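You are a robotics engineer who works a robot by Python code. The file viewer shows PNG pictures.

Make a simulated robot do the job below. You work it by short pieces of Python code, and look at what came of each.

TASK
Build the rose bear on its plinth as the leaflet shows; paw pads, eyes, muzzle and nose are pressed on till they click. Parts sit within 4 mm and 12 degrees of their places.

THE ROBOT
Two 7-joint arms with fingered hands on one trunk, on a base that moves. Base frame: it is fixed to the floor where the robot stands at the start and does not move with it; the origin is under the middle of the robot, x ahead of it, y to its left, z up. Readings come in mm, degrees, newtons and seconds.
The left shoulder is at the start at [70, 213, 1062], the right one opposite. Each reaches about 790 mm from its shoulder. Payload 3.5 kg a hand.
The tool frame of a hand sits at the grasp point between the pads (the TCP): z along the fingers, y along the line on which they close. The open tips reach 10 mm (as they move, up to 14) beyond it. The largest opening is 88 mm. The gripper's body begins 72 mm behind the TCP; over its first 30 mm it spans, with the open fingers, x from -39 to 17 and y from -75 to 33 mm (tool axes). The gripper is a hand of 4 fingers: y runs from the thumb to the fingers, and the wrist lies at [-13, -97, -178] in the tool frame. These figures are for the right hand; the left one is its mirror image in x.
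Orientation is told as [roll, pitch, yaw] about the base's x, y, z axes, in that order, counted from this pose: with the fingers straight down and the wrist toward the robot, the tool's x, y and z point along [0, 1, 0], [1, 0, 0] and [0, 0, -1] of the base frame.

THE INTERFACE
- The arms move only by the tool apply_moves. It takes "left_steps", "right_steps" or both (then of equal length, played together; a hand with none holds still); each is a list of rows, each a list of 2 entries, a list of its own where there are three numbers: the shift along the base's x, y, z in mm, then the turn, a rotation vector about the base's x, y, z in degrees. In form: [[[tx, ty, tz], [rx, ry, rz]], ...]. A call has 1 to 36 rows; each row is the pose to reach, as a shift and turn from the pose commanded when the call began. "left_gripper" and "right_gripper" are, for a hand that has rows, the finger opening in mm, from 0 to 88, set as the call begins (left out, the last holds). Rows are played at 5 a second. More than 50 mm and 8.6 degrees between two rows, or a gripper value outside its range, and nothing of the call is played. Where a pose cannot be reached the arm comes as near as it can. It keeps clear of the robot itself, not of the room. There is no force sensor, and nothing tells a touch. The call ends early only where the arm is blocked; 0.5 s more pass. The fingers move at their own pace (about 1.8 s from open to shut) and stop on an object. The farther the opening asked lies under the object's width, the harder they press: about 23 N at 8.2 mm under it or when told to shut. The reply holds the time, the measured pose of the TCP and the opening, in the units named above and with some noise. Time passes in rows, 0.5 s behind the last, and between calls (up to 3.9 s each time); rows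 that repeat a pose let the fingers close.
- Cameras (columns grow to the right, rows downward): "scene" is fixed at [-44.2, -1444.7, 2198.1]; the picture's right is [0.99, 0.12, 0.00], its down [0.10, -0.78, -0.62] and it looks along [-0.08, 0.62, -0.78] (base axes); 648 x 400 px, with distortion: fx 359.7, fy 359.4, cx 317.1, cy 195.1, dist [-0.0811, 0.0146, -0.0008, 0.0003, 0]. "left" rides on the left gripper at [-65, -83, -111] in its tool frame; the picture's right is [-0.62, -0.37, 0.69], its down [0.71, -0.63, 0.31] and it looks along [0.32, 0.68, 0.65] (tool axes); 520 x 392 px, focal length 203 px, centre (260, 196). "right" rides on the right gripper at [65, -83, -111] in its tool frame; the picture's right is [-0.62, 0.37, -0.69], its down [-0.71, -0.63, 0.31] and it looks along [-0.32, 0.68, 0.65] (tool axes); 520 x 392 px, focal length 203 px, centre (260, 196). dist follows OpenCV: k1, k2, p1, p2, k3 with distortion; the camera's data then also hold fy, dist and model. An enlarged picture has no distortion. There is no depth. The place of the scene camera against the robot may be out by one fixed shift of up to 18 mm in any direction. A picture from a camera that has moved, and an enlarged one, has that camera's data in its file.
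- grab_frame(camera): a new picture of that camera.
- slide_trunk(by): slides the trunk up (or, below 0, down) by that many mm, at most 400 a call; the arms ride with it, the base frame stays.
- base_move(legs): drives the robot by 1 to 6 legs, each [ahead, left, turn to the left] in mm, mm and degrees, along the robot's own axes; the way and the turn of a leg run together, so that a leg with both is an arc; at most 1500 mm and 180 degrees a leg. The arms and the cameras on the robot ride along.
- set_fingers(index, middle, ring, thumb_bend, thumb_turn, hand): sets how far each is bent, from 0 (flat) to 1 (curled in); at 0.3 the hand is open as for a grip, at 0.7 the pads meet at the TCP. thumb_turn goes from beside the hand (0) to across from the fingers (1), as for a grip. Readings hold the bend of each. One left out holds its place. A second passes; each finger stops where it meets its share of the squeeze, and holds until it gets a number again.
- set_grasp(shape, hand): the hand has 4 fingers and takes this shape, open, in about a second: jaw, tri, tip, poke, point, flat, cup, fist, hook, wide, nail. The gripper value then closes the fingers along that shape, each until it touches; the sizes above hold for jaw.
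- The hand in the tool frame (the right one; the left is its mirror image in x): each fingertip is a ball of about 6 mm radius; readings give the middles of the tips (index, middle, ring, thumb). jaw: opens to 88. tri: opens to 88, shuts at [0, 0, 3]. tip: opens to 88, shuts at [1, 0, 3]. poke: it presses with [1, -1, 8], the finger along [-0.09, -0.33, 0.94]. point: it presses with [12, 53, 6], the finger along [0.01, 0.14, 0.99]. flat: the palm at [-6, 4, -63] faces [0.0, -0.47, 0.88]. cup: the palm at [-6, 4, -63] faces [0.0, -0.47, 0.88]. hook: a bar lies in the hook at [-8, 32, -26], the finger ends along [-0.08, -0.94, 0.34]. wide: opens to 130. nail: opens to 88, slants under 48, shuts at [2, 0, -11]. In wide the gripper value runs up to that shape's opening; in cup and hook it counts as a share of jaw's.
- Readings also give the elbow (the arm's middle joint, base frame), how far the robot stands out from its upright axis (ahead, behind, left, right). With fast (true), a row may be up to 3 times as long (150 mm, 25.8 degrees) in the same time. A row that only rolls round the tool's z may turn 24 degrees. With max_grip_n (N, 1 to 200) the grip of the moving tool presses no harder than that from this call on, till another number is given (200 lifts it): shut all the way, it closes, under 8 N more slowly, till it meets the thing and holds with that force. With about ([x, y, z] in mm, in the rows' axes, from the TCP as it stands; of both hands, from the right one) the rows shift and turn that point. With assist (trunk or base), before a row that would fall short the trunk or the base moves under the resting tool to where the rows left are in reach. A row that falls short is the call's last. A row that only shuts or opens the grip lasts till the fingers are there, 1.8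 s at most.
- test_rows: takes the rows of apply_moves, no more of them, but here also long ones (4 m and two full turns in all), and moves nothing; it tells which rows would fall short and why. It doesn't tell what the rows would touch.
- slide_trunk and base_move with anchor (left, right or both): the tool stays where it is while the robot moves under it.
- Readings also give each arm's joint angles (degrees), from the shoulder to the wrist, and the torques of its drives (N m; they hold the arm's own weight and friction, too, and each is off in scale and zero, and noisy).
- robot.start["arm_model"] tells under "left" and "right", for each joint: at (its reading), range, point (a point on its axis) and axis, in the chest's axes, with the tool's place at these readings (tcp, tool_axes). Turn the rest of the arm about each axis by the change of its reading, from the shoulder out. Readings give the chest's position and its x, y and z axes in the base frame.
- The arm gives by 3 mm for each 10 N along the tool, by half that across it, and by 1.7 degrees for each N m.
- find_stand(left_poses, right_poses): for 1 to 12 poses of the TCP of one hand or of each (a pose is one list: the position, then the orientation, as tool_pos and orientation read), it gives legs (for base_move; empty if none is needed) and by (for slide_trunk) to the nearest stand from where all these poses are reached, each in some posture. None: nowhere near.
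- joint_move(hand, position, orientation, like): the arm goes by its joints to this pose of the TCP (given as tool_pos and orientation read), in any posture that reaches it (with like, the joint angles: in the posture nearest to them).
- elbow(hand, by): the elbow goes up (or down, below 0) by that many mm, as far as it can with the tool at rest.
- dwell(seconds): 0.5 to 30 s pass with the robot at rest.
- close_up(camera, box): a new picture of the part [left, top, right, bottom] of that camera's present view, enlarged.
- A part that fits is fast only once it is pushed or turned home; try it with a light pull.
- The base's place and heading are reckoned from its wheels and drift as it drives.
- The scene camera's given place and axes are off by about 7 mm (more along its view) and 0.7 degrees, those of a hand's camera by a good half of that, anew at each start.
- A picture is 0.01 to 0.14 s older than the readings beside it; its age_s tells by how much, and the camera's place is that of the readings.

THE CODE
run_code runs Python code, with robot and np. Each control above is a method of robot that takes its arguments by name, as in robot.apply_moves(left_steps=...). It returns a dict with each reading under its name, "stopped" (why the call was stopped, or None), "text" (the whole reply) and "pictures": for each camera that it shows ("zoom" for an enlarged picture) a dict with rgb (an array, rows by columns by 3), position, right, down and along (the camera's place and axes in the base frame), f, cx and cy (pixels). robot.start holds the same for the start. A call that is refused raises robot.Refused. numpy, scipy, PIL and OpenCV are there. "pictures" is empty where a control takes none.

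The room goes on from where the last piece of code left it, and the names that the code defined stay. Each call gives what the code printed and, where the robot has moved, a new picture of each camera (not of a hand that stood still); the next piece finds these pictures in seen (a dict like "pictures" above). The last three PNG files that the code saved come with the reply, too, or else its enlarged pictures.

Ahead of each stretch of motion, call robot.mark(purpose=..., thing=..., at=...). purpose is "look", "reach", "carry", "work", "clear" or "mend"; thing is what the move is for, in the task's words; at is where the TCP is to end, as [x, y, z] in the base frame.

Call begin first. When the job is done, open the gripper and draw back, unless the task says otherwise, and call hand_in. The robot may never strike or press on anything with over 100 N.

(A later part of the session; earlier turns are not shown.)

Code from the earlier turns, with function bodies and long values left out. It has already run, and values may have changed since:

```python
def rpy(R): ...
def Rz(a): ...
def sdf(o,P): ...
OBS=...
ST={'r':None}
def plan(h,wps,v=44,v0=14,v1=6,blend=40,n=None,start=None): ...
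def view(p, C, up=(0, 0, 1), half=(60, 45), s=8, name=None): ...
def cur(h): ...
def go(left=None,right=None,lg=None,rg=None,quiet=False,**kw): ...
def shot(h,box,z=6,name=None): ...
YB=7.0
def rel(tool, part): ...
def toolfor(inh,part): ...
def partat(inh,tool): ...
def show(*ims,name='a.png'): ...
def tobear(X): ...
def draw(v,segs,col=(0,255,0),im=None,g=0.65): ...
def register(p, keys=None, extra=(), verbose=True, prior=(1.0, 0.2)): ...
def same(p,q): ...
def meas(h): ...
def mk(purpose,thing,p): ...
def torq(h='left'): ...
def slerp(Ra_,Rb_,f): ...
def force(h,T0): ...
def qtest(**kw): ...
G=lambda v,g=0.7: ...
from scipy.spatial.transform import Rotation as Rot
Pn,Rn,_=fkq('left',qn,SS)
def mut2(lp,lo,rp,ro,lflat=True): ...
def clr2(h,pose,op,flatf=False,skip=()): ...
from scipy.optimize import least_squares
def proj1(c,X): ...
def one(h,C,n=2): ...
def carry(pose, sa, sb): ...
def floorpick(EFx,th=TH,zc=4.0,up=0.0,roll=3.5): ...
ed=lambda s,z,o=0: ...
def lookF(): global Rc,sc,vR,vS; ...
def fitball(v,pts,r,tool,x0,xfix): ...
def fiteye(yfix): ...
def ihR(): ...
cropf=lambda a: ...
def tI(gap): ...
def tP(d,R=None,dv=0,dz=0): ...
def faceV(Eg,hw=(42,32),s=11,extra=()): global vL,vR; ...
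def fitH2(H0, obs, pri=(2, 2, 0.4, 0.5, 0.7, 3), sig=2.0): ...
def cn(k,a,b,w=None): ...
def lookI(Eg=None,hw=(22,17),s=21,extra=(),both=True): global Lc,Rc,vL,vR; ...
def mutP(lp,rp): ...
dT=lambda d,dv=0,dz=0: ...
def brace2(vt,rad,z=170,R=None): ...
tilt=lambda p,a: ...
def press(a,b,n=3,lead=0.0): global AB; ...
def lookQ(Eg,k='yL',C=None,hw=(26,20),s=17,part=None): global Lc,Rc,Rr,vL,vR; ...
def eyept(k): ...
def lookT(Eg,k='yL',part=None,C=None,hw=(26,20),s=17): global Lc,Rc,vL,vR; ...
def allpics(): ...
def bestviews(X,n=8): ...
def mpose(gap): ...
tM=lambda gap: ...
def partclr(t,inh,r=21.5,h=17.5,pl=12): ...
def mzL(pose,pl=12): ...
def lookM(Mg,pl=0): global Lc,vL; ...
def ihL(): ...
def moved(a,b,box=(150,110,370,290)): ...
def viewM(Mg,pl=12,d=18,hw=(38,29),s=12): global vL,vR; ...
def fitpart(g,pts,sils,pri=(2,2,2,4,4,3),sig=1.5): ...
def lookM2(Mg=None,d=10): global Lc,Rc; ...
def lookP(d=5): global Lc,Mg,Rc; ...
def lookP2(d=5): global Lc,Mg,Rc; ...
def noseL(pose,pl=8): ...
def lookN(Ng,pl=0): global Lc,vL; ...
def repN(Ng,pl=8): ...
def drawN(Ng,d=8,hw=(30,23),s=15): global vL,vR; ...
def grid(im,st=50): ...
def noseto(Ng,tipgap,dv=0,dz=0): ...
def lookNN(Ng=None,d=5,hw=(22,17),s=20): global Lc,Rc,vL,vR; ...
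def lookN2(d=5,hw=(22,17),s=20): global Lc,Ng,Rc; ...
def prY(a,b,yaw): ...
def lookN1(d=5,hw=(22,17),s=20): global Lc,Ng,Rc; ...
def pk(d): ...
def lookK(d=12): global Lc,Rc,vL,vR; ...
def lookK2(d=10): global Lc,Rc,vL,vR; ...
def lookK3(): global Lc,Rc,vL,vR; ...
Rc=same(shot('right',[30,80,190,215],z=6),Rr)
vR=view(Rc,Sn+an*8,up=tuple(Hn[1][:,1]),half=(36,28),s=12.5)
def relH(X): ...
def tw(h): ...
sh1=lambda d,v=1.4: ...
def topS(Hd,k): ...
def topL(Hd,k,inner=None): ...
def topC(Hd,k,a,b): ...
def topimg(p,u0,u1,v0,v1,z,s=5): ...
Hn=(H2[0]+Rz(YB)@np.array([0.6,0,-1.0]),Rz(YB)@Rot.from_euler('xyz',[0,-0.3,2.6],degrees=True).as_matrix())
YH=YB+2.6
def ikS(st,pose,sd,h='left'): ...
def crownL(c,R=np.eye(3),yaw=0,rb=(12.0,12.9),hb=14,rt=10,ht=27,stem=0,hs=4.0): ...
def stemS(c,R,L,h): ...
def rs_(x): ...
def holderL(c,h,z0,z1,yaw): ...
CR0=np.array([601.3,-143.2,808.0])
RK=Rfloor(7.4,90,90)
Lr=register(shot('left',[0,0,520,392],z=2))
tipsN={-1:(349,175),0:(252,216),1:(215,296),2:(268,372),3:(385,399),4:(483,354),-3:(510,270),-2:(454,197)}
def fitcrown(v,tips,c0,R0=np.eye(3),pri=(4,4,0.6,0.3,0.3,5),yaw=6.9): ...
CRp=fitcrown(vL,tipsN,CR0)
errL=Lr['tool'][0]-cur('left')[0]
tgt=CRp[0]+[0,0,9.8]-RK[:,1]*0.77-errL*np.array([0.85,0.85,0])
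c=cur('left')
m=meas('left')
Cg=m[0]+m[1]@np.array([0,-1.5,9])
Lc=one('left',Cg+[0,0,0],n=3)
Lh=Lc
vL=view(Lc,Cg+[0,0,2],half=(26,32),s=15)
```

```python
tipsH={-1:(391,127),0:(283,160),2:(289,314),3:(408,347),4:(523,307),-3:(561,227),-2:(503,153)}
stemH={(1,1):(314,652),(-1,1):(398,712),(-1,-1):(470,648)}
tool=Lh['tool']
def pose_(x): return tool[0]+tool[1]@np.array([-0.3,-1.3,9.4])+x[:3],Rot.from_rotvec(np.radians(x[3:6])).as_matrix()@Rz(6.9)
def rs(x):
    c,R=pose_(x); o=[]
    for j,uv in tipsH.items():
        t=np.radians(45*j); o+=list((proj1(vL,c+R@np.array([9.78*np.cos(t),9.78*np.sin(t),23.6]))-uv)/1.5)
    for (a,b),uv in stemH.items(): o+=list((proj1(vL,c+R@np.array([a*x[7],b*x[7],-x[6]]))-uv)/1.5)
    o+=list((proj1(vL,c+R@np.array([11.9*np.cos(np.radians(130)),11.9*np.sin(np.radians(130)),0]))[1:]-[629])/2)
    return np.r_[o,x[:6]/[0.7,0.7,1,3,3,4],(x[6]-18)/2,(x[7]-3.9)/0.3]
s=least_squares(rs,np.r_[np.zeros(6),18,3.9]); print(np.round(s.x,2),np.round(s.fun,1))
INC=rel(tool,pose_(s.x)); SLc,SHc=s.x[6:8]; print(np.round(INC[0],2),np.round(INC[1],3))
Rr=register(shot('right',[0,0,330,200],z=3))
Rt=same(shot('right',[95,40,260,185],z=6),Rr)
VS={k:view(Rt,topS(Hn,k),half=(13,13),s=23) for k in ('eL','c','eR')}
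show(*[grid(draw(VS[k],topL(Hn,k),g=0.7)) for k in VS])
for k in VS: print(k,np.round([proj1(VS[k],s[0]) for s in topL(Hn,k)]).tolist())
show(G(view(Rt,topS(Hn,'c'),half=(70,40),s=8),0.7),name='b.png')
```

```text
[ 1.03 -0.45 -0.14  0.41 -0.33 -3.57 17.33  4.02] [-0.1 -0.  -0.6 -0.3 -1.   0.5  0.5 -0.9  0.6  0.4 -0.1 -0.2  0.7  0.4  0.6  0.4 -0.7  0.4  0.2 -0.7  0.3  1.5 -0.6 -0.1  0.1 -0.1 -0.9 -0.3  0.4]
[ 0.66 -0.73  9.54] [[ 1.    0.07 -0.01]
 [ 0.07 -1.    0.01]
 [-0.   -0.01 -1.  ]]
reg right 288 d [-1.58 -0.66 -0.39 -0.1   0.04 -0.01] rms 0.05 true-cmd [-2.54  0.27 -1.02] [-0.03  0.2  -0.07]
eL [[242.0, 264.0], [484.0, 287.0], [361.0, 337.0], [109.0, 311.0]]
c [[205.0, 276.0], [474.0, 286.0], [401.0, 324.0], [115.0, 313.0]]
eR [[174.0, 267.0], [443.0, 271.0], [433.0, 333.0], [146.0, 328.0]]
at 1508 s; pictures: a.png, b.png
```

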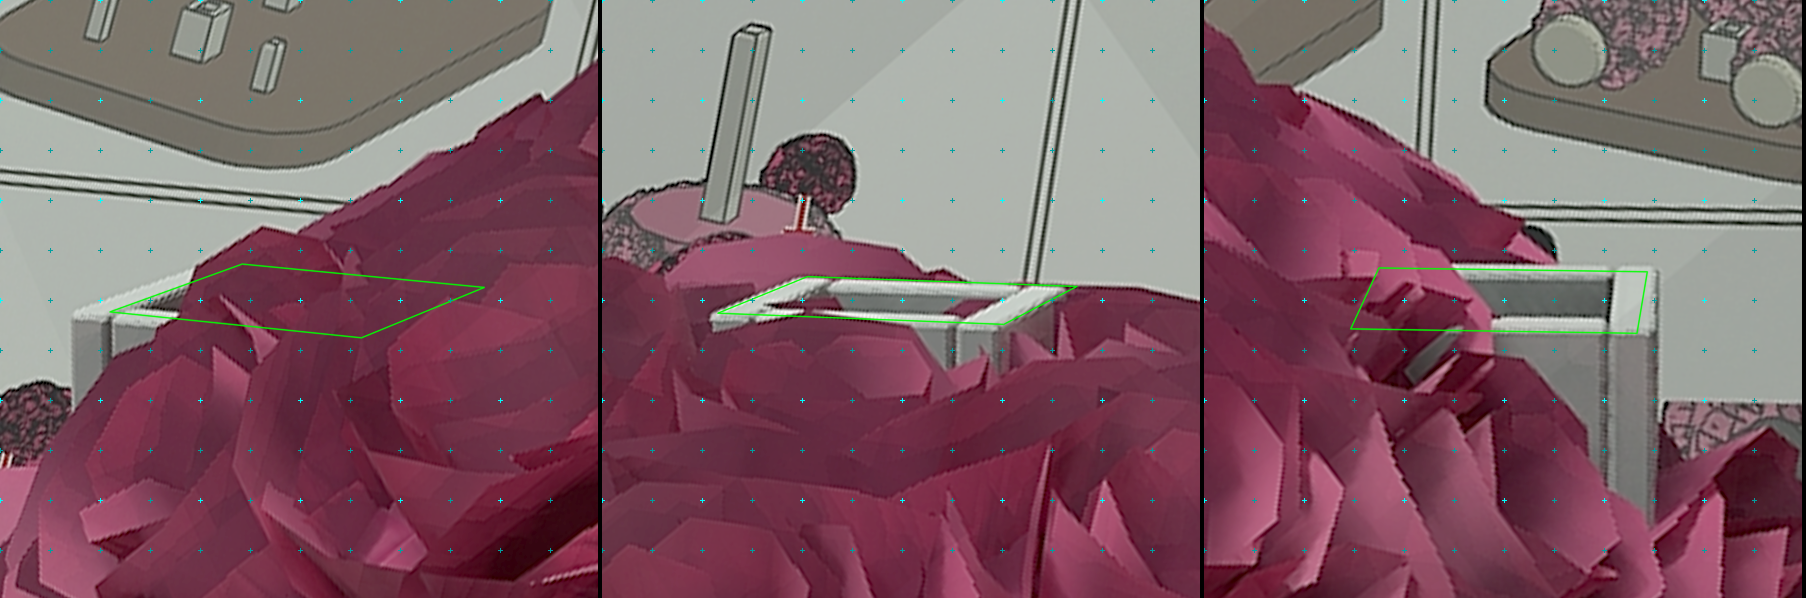

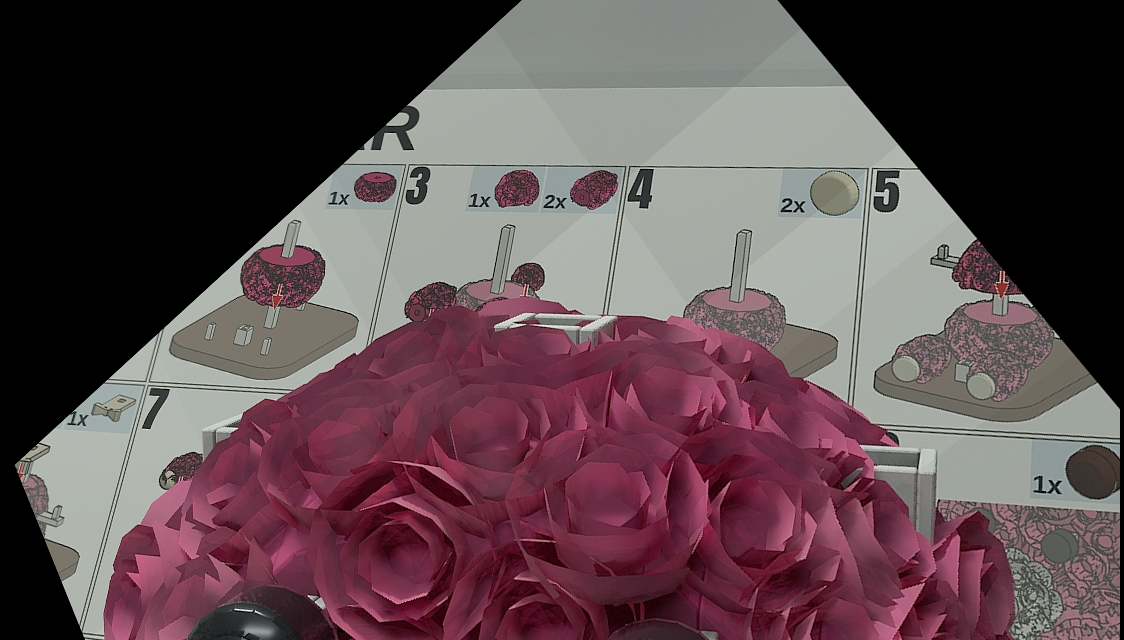

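```python
ob2=[('eL',-1,1,(73,313)),('c',1,1,(201,276)),('c',1,-1,(469,286)),('c',-1,-1,(398,326)),('c',-1,1,(109,316)),('eR',1,-1,(454,269)),('eR',-1,-1,(447,334))]
VS2=VS
H3=fitH2(Hn,[(VS[k],topC(Hn,k,a,b),uv) for k,a,b,uv in ob2],pri=(1,1,0.7,0.7,1.0,2))
print('head',np.round(tobear(H3[0]),2),np.round(Rot.from_matrix(Rz(YB).T@H3[1]).as_euler('xyz',degrees=True),2),tobear(topS(H3,'c')),tobear(topS(Hn,'c')))
Sc_=topS(Hn,'c')+Rz(YB)@np.array([0,0.2,0])
def crownto(S,gap,yaw=YH): return toolfor(INC,(S+np.array([0,0,SLc+2+gap]),Rz(yaw)))
hv_=crownto(Sc_,9); print(hv_[0],rpy(hv_[1]) if 'rpy' in globals() else None)
c=cur('left')
wl=[(c[0]+[0,-6,40],c[1]),(np.array([625,-430,1030.]),slerp(c[1],hv_[1],0.5)),(hv_[0]+[-4,70,24],hv_[1]),(hv_[0]+[0,0,14],hv_[1]),hv_]
pl_=plan('left',wl); print(len(pl_))
def loadclr(t,inh,pts,skip=()):
    c_,R=partat(inh,t); P=c_+np.array(pts)@R.T
    return min((round(float(sdf(v,P).min()),1),k) for k,v in OBS.items() if k not in skip)
cpts=[(a*4,b*4,-20) for a in(1,-1) for b in(1,-1)]+[(13*np.cos(t),13*np.sin(t),0) for t in np.arange(8)*np.pi/4]
print([clr2('left',p,20,skip=('crown',))[0] for p in pl_]); print([loadclr(p,INC,cpts,('crown',))[0] for p in pl_]); print(min(mut2(p,20,cur('right'),88,False)[0] for p in pl_))
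print(qtest(left=pl_))
```

```text
[-2.27 -0.63  0.4   0.05 -0.42  1.26] [ 6  7 -7 -1  0 -2  3 -1 -1 -2 -3  2  1  1]
head [ -9.92   0.98 119.87] [ 0.03 -0.72  3.86] [-11.05   0.86 210.19] [ -8.13   1.58 209.8 ]
[ 641.25 -684.42 1044.17] [ -0.29  -0.56 -78.05]
18
[70.1, 91.6, 113.0, 131.6, 150.1, 168.6, 167.9, 161.3, 156.2, 150.9, 129.3, 99.8, 76.0, 60.1, 46.9, 43.4, 34.6, 28.8]
[50.0, 71.5, 92.9, 111.5, 130.0, 148.6, 167.1, 166.3, 159.6, 153.0, 140.8, 106.6, 73.9, 49.2, 29.1, 22.1, 13.5, 7.7]
68.5
(True, 'test: every row is in reach')
at 1508 s; pictures: scene
```

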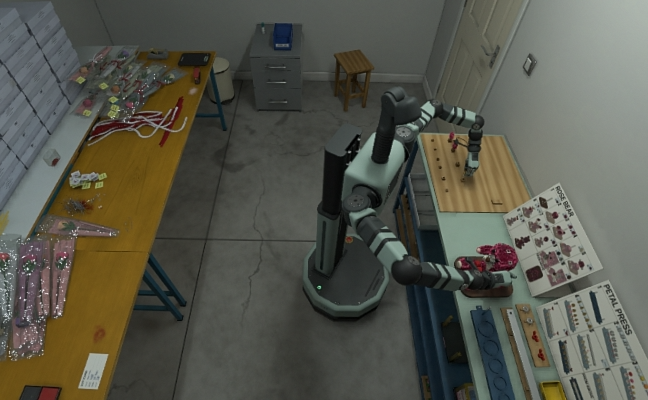

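```python
Sc_=topS(Hn,'c')+Rz(YB)@np.array([-1.3,-0.2,0])
hv_=crownto(Sc_,9)
wl=[(c[0]+[0,-6,40],c[1]),(np.array([625,-430,1030.]),slerp(c[1],hv_[1],0.5)),(hv_[0]+[-4,70,24],hv_[1]),(hv_[0]+[0,0,14],hv_[1]),hv_]
pl_=plan('left',wl)
mk('carry','crown',hv_[0])
go(left=pl_)
def lookC(S,inh,L,hs,k,dz=6,sR=15,sL=15):
    global Lc,Rc,vL,vR,Pn
    Lc=one('left',S+[0,0,dz],n=2); Rc=same(one('right',S+[0,0,dz],n=2),Rr)
    Pn=partat(inh,Lc['tool'])
    vL=view(Lc,S+[0,0,dz],half=(22,27),s=sL); vR=view(Rc,S+[0,0,dz],half=(27,27),s=sR)
    sg=stemS(Pn[0],Pn[1],L,hs)+topL(Hn,k,4.4)
    show(grid(draw(vL,sg,g=0.6)),grid(draw(vR,sg,g=0.7))); show(grid(G(vL,0.6)),grid(G(vR,0.7)),name='b.png')
    tip=Pn[0]-Pn[1][:,2]*L; print('tip-socket',np.round(Rz(-YH)@(tip-topS(Hn,k)),2),np.round(Rot.from_matrix(Hn[1].T@Pn[1]).as_euler('xyz',degrees=True),1),ST['r']['left_opening'])
lookC(Sc_,INC,SLc,SHc,'c',dz=10)
```

```text
t 1512.8 left [ 640.56 -686.83 1044.3 ] [-0.3, -0.7, -79.0] err [ 0.57 -1.89  0.13] [-0.14 -0.02  0.06] open 15.3 q [107, 10, 86, 49, 62, -21, -96] chest 1143.9
tip-socket [-1.57 -1.28 11.42] [-0.1  0.3  0. ] 15.3
at 1513 s; pictures: scene, left, a.png, b.png
```

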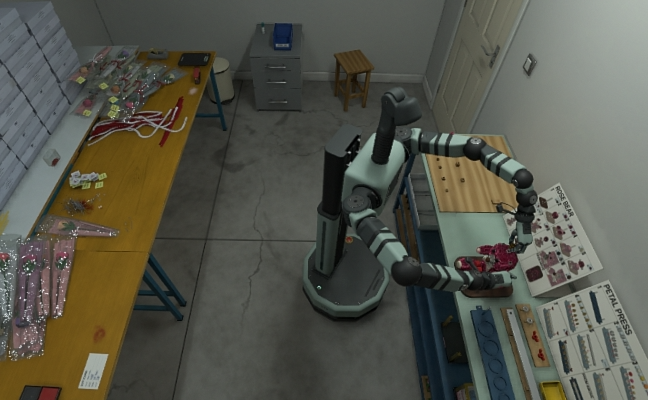

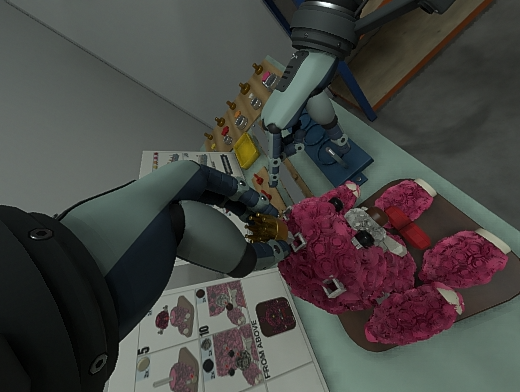

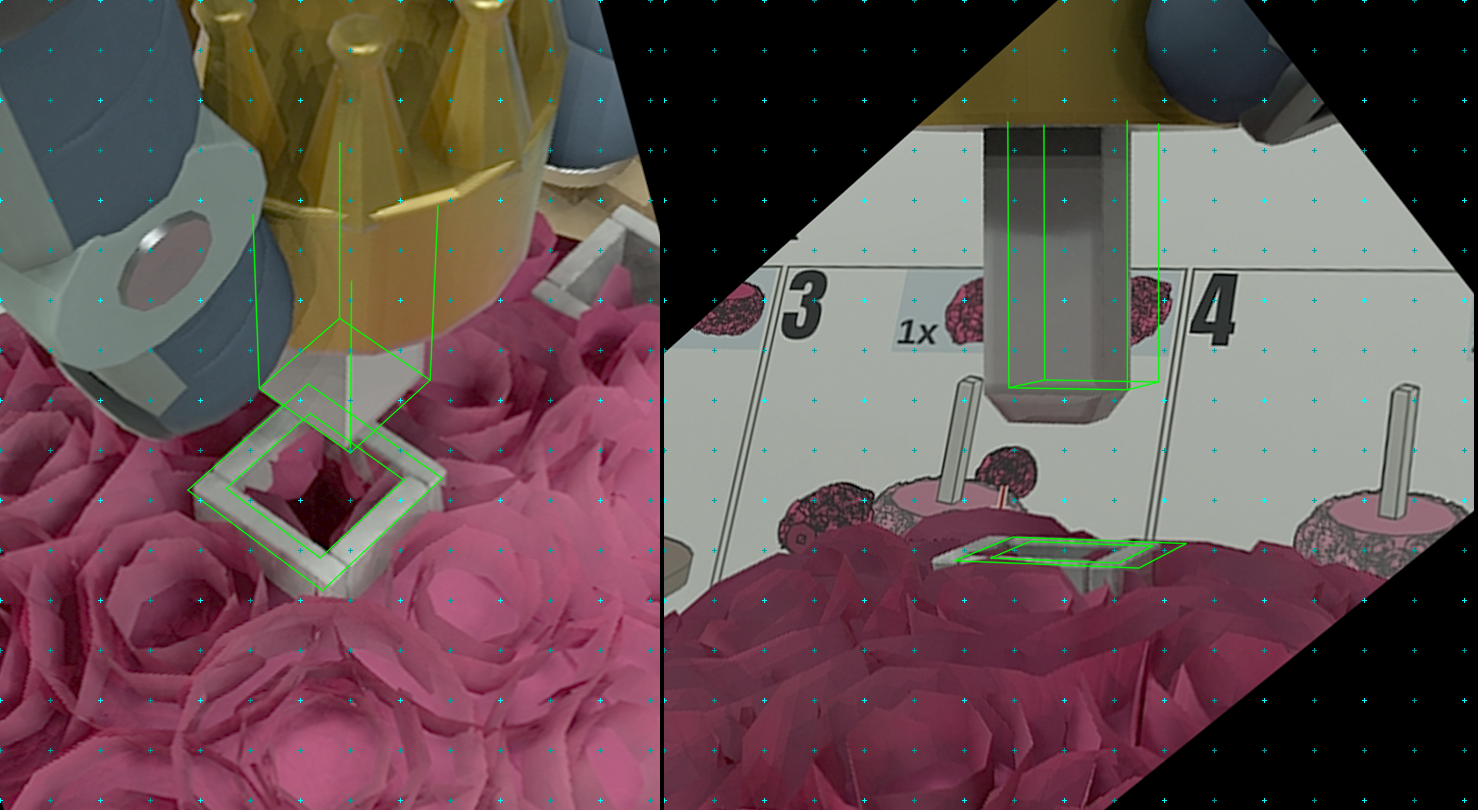

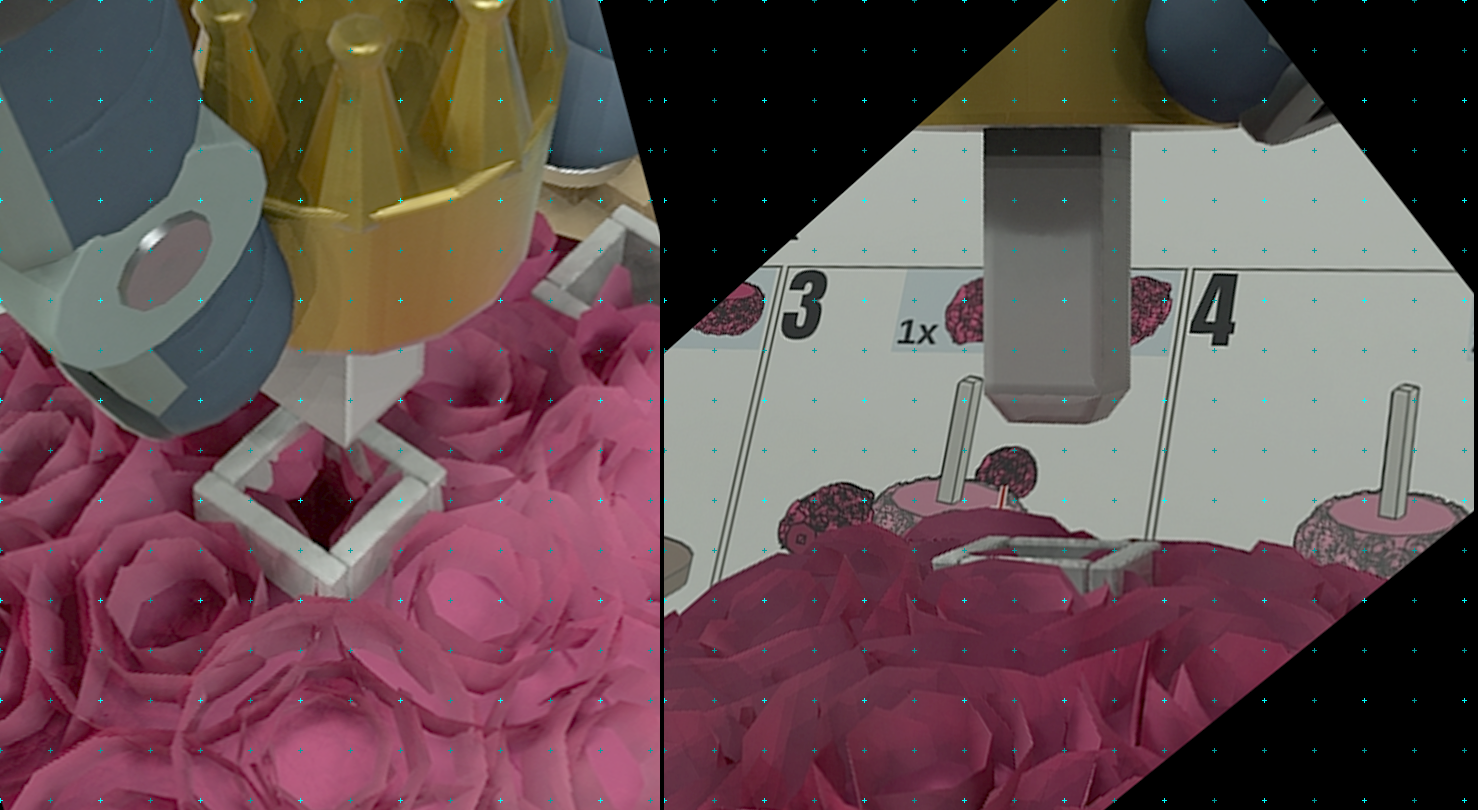

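```python
c=cur('left'); d_=Rz(YH)@np.array([0.6,0.5,0])
mk('carry','crown',c[0]+d_+[0,0,-7.5])
go(left=[(c[0]+d_*f+[0,0,-z],c[1]) for f,z in ((0.6,2.5),(1,5.5),(1,7.5))])
Rr=register(shot('right',[0,0,330,200],z=3))
lookC(Sc_,INC,SLc,SHc,'c',dz=6,sR=16,sL=18)
```

```text
t 1513.8 left [ 639.91 -683.84 1036.3 ] [-0.4, -0.8, -79.1] err [-0.61  0.52 -0.37] [-0.25  0.06 -0.04] open 15.3 q [106, 11, 87, 50, 61, -20, -95] chest 1143.9
reg right 262 d [-1.91 -0.4  -0.76 -0.02  0.09  0.05] rms 0.05 true-cmd [-3.04 -1.09 -1.17] [ 0.05  0.17 -0.06]
tip-socket [-1.29  0.6   3.11] [-0.2  0.4 -0. ] 15.3
at 1514 s; pictures: scene, left, a.png, b.png
```

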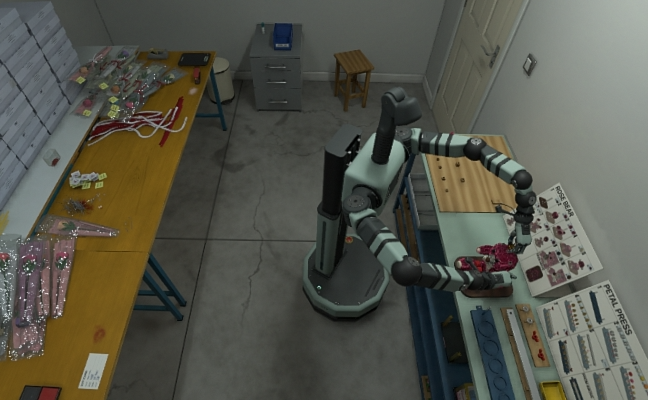

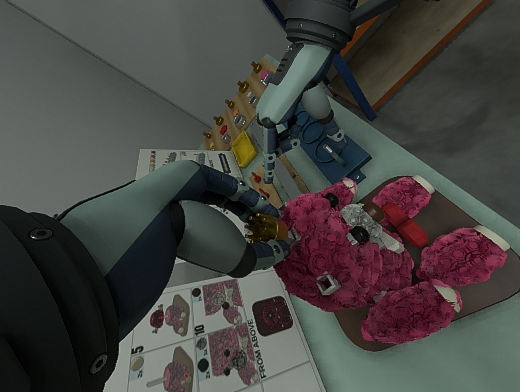

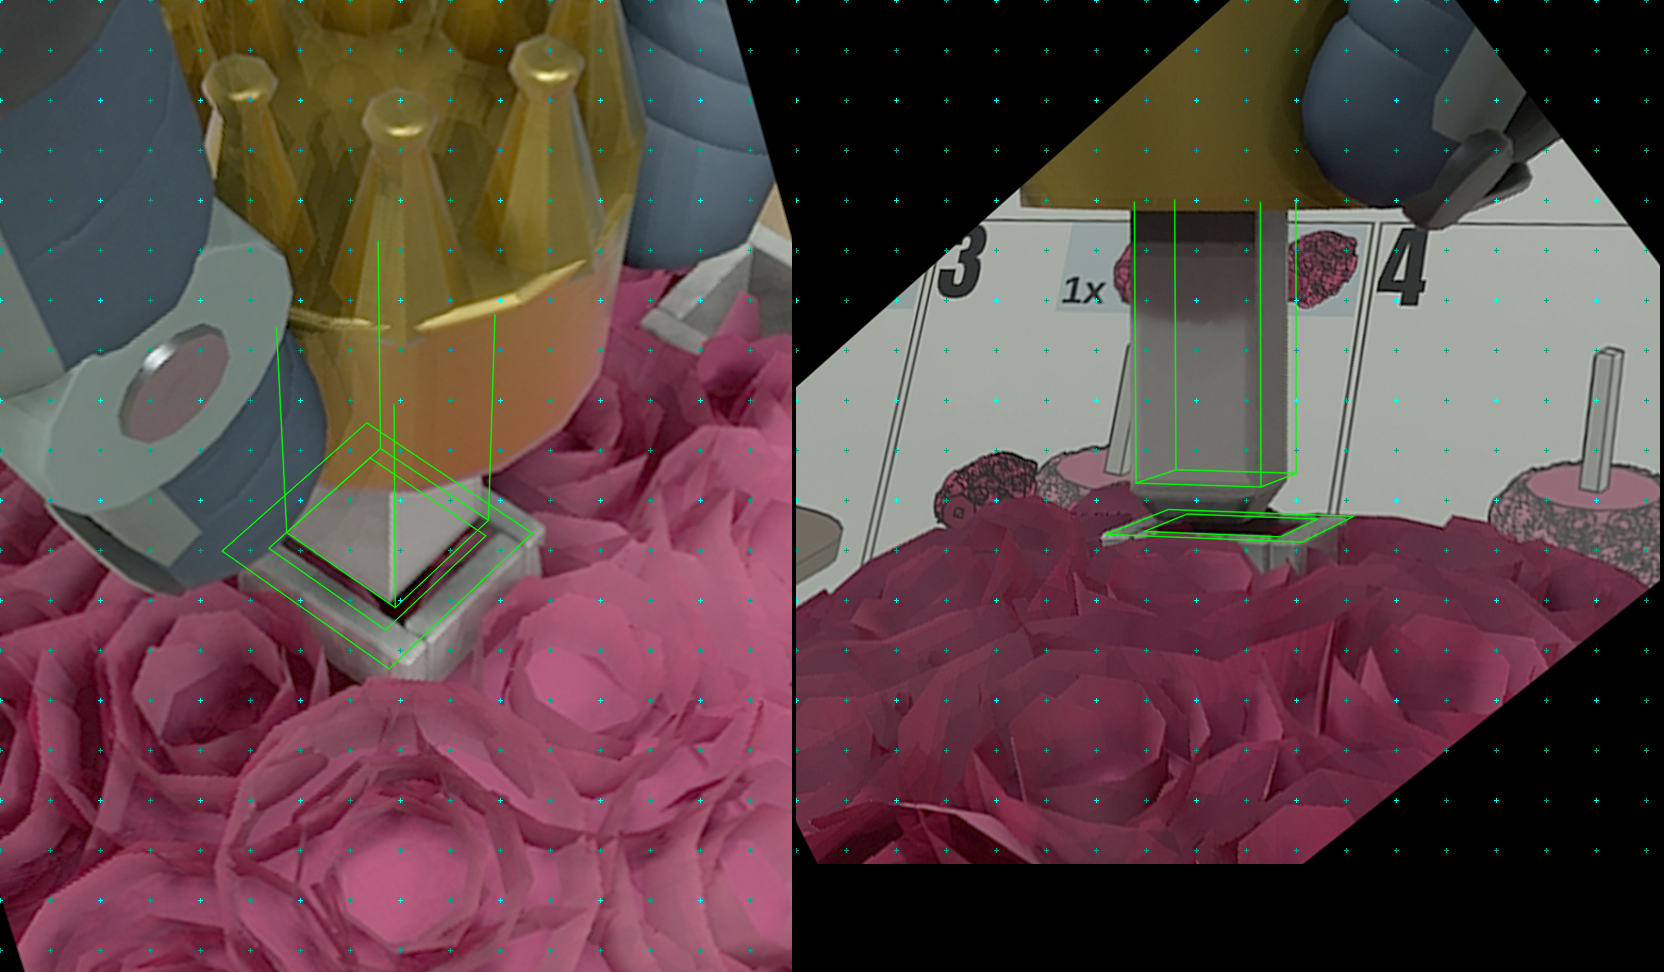

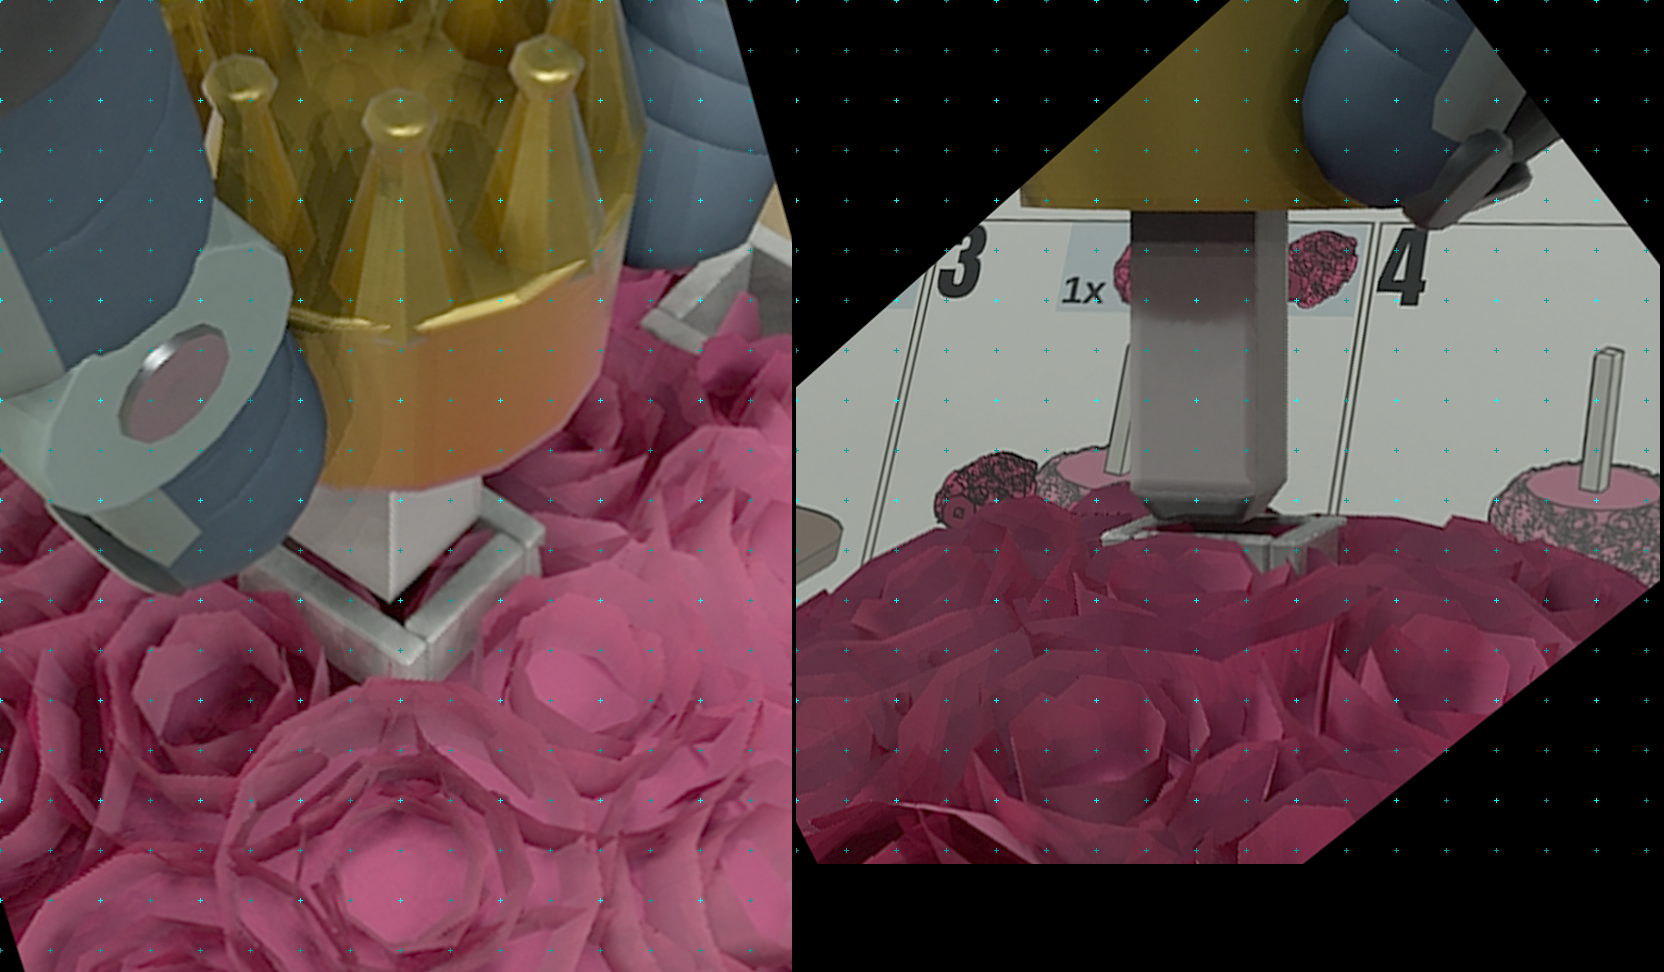

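```python
c=cur('left'); T0L=torq('left')
mk('carry','crown',c[0]+[0,0,-20])
go(left=[(c[0]+Rz(YH)@np.array([0,-0.3*min(1,z/3),-z]),c[1]) for z in (1.5,3.2,5.4,8)])
print(force('left',T0L))
lookC(Sc_,INC,SLc,SHc,'c',dz=6,sR=16,sL=18)
```

```text
t 1515.0 left [ 639.61 -683.75 1028.8 ] [-0.4, -0.7, -79.2] err [-0.95  0.91  0.13] [-0.16  0.08 -0.14] open 14.4 q [105, 11, 87, 52, 61, -19, -95] chest 1143.9
[-0.3  1.9  0.7]
tip-socket [-1.84  0.92 -4.22] [-0.1  0.4 -0.1] 14.4
at 1515 s; pictures: scene, left, a.png, b.png
```

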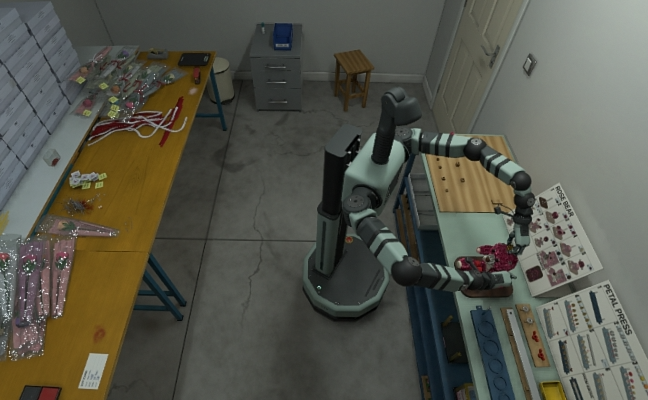

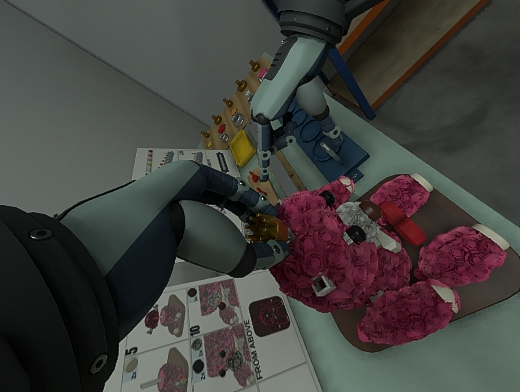

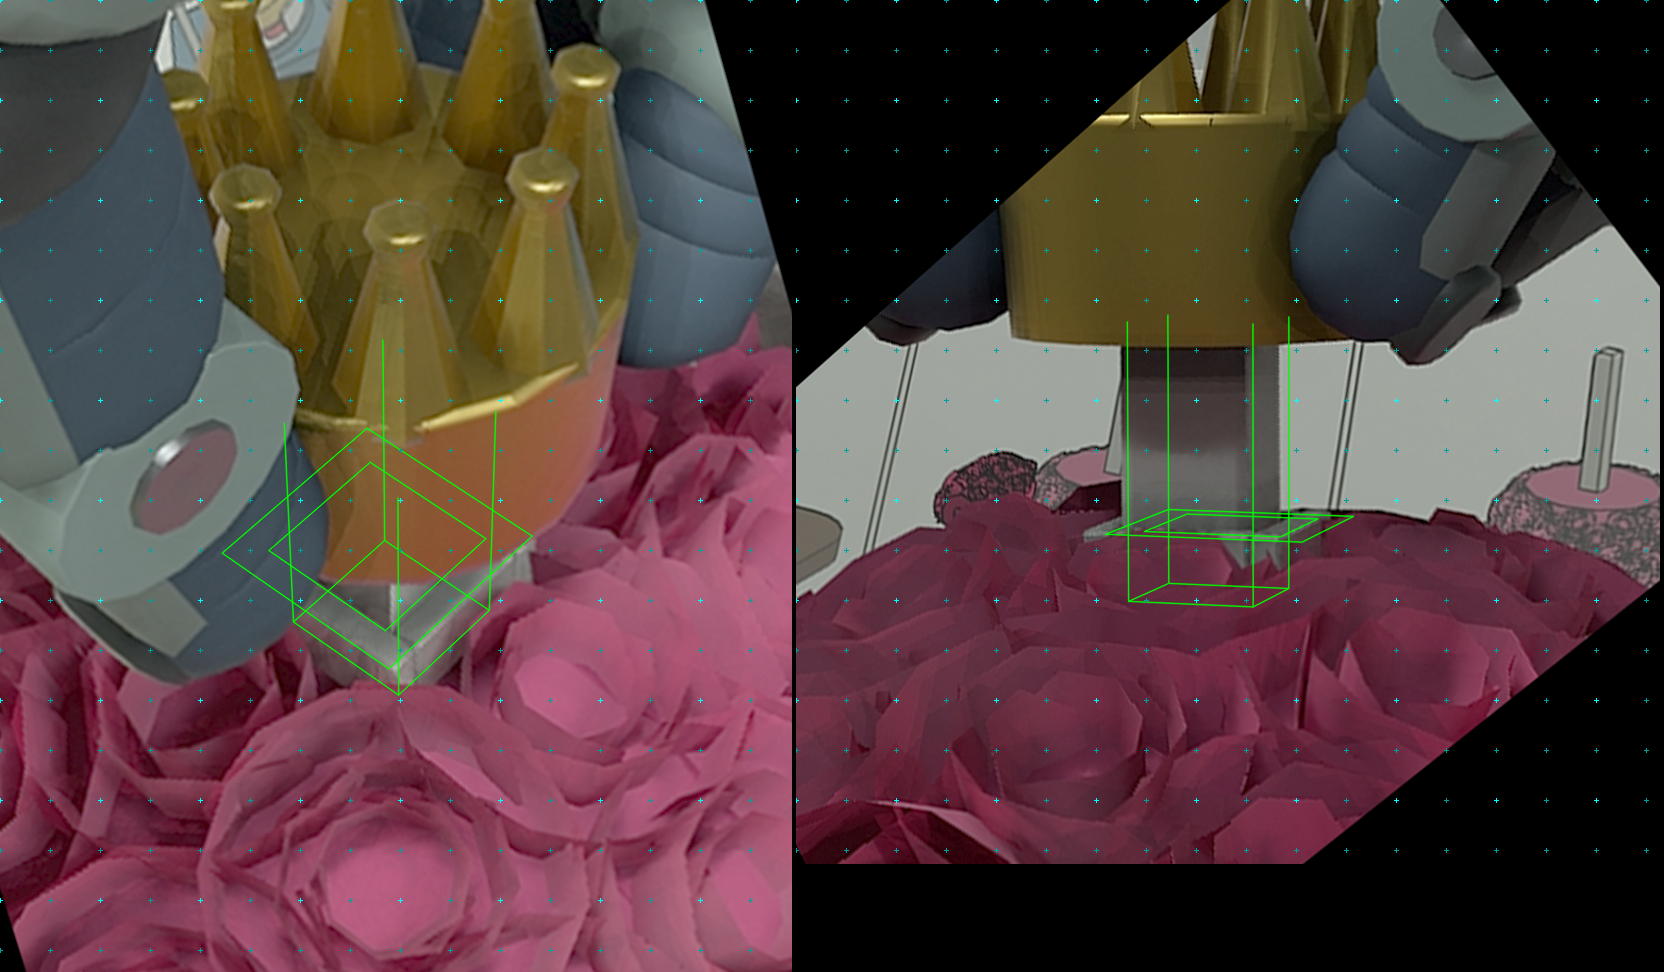

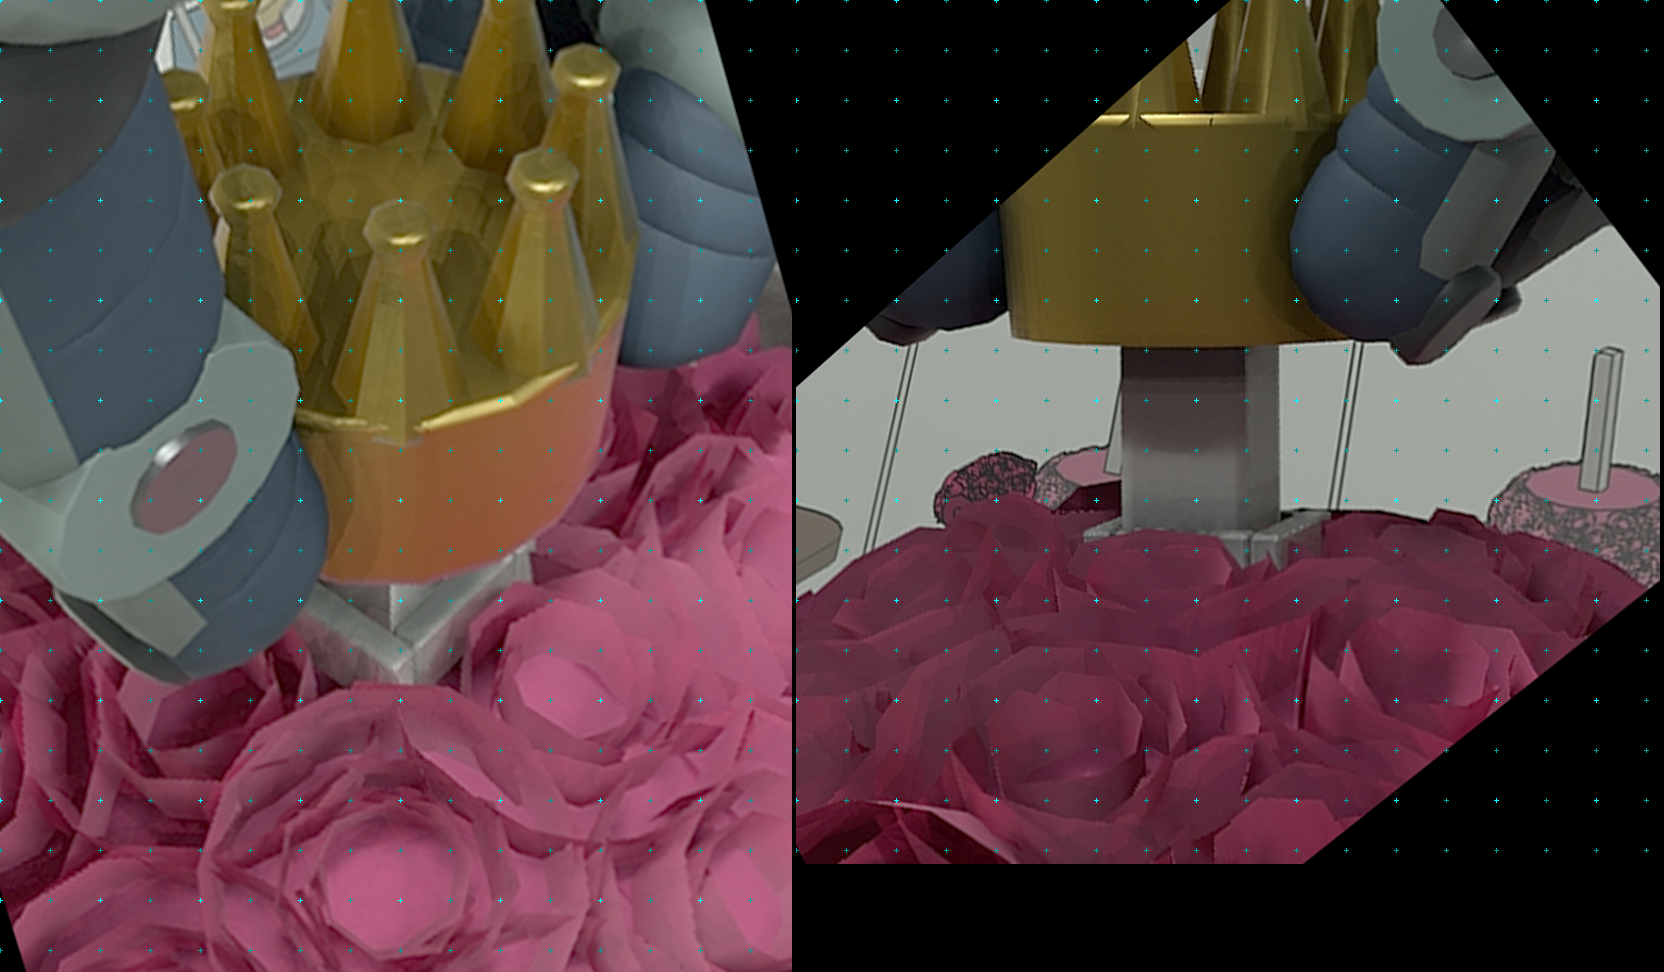

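```python
c=cur('left')
go(left=[(c[0]+Rz(YH)@np.array([0.3*min(1,z/5),-0.6*min(1,z/5),-z]),c[1]) for z in (2.5,5.5,8.3,10.4,11.8)])
print(force('left',T0L))
lookC(Sc_,INC,SLc,SHc,'c',dz=6,sR=16,sL=18)
```

```text
t 1516.2 left [ 641.03 -685.02 1018.9 ] [-0.4, -0.7, -79.1] err [0.09 0.19 2.03] [-0.16  0.08 -0.04] open 14.3 q [104, 12, 86, 52, 60, -18, -95] chest 1144.0
[-0.6  1.6 -2. ]
tip-socket [ -1.27  -0.55 -15.02] [-0.2  0.4 -0.1] 14.3
at 1516 s; pictures: scene, left, a.png, b.png
```

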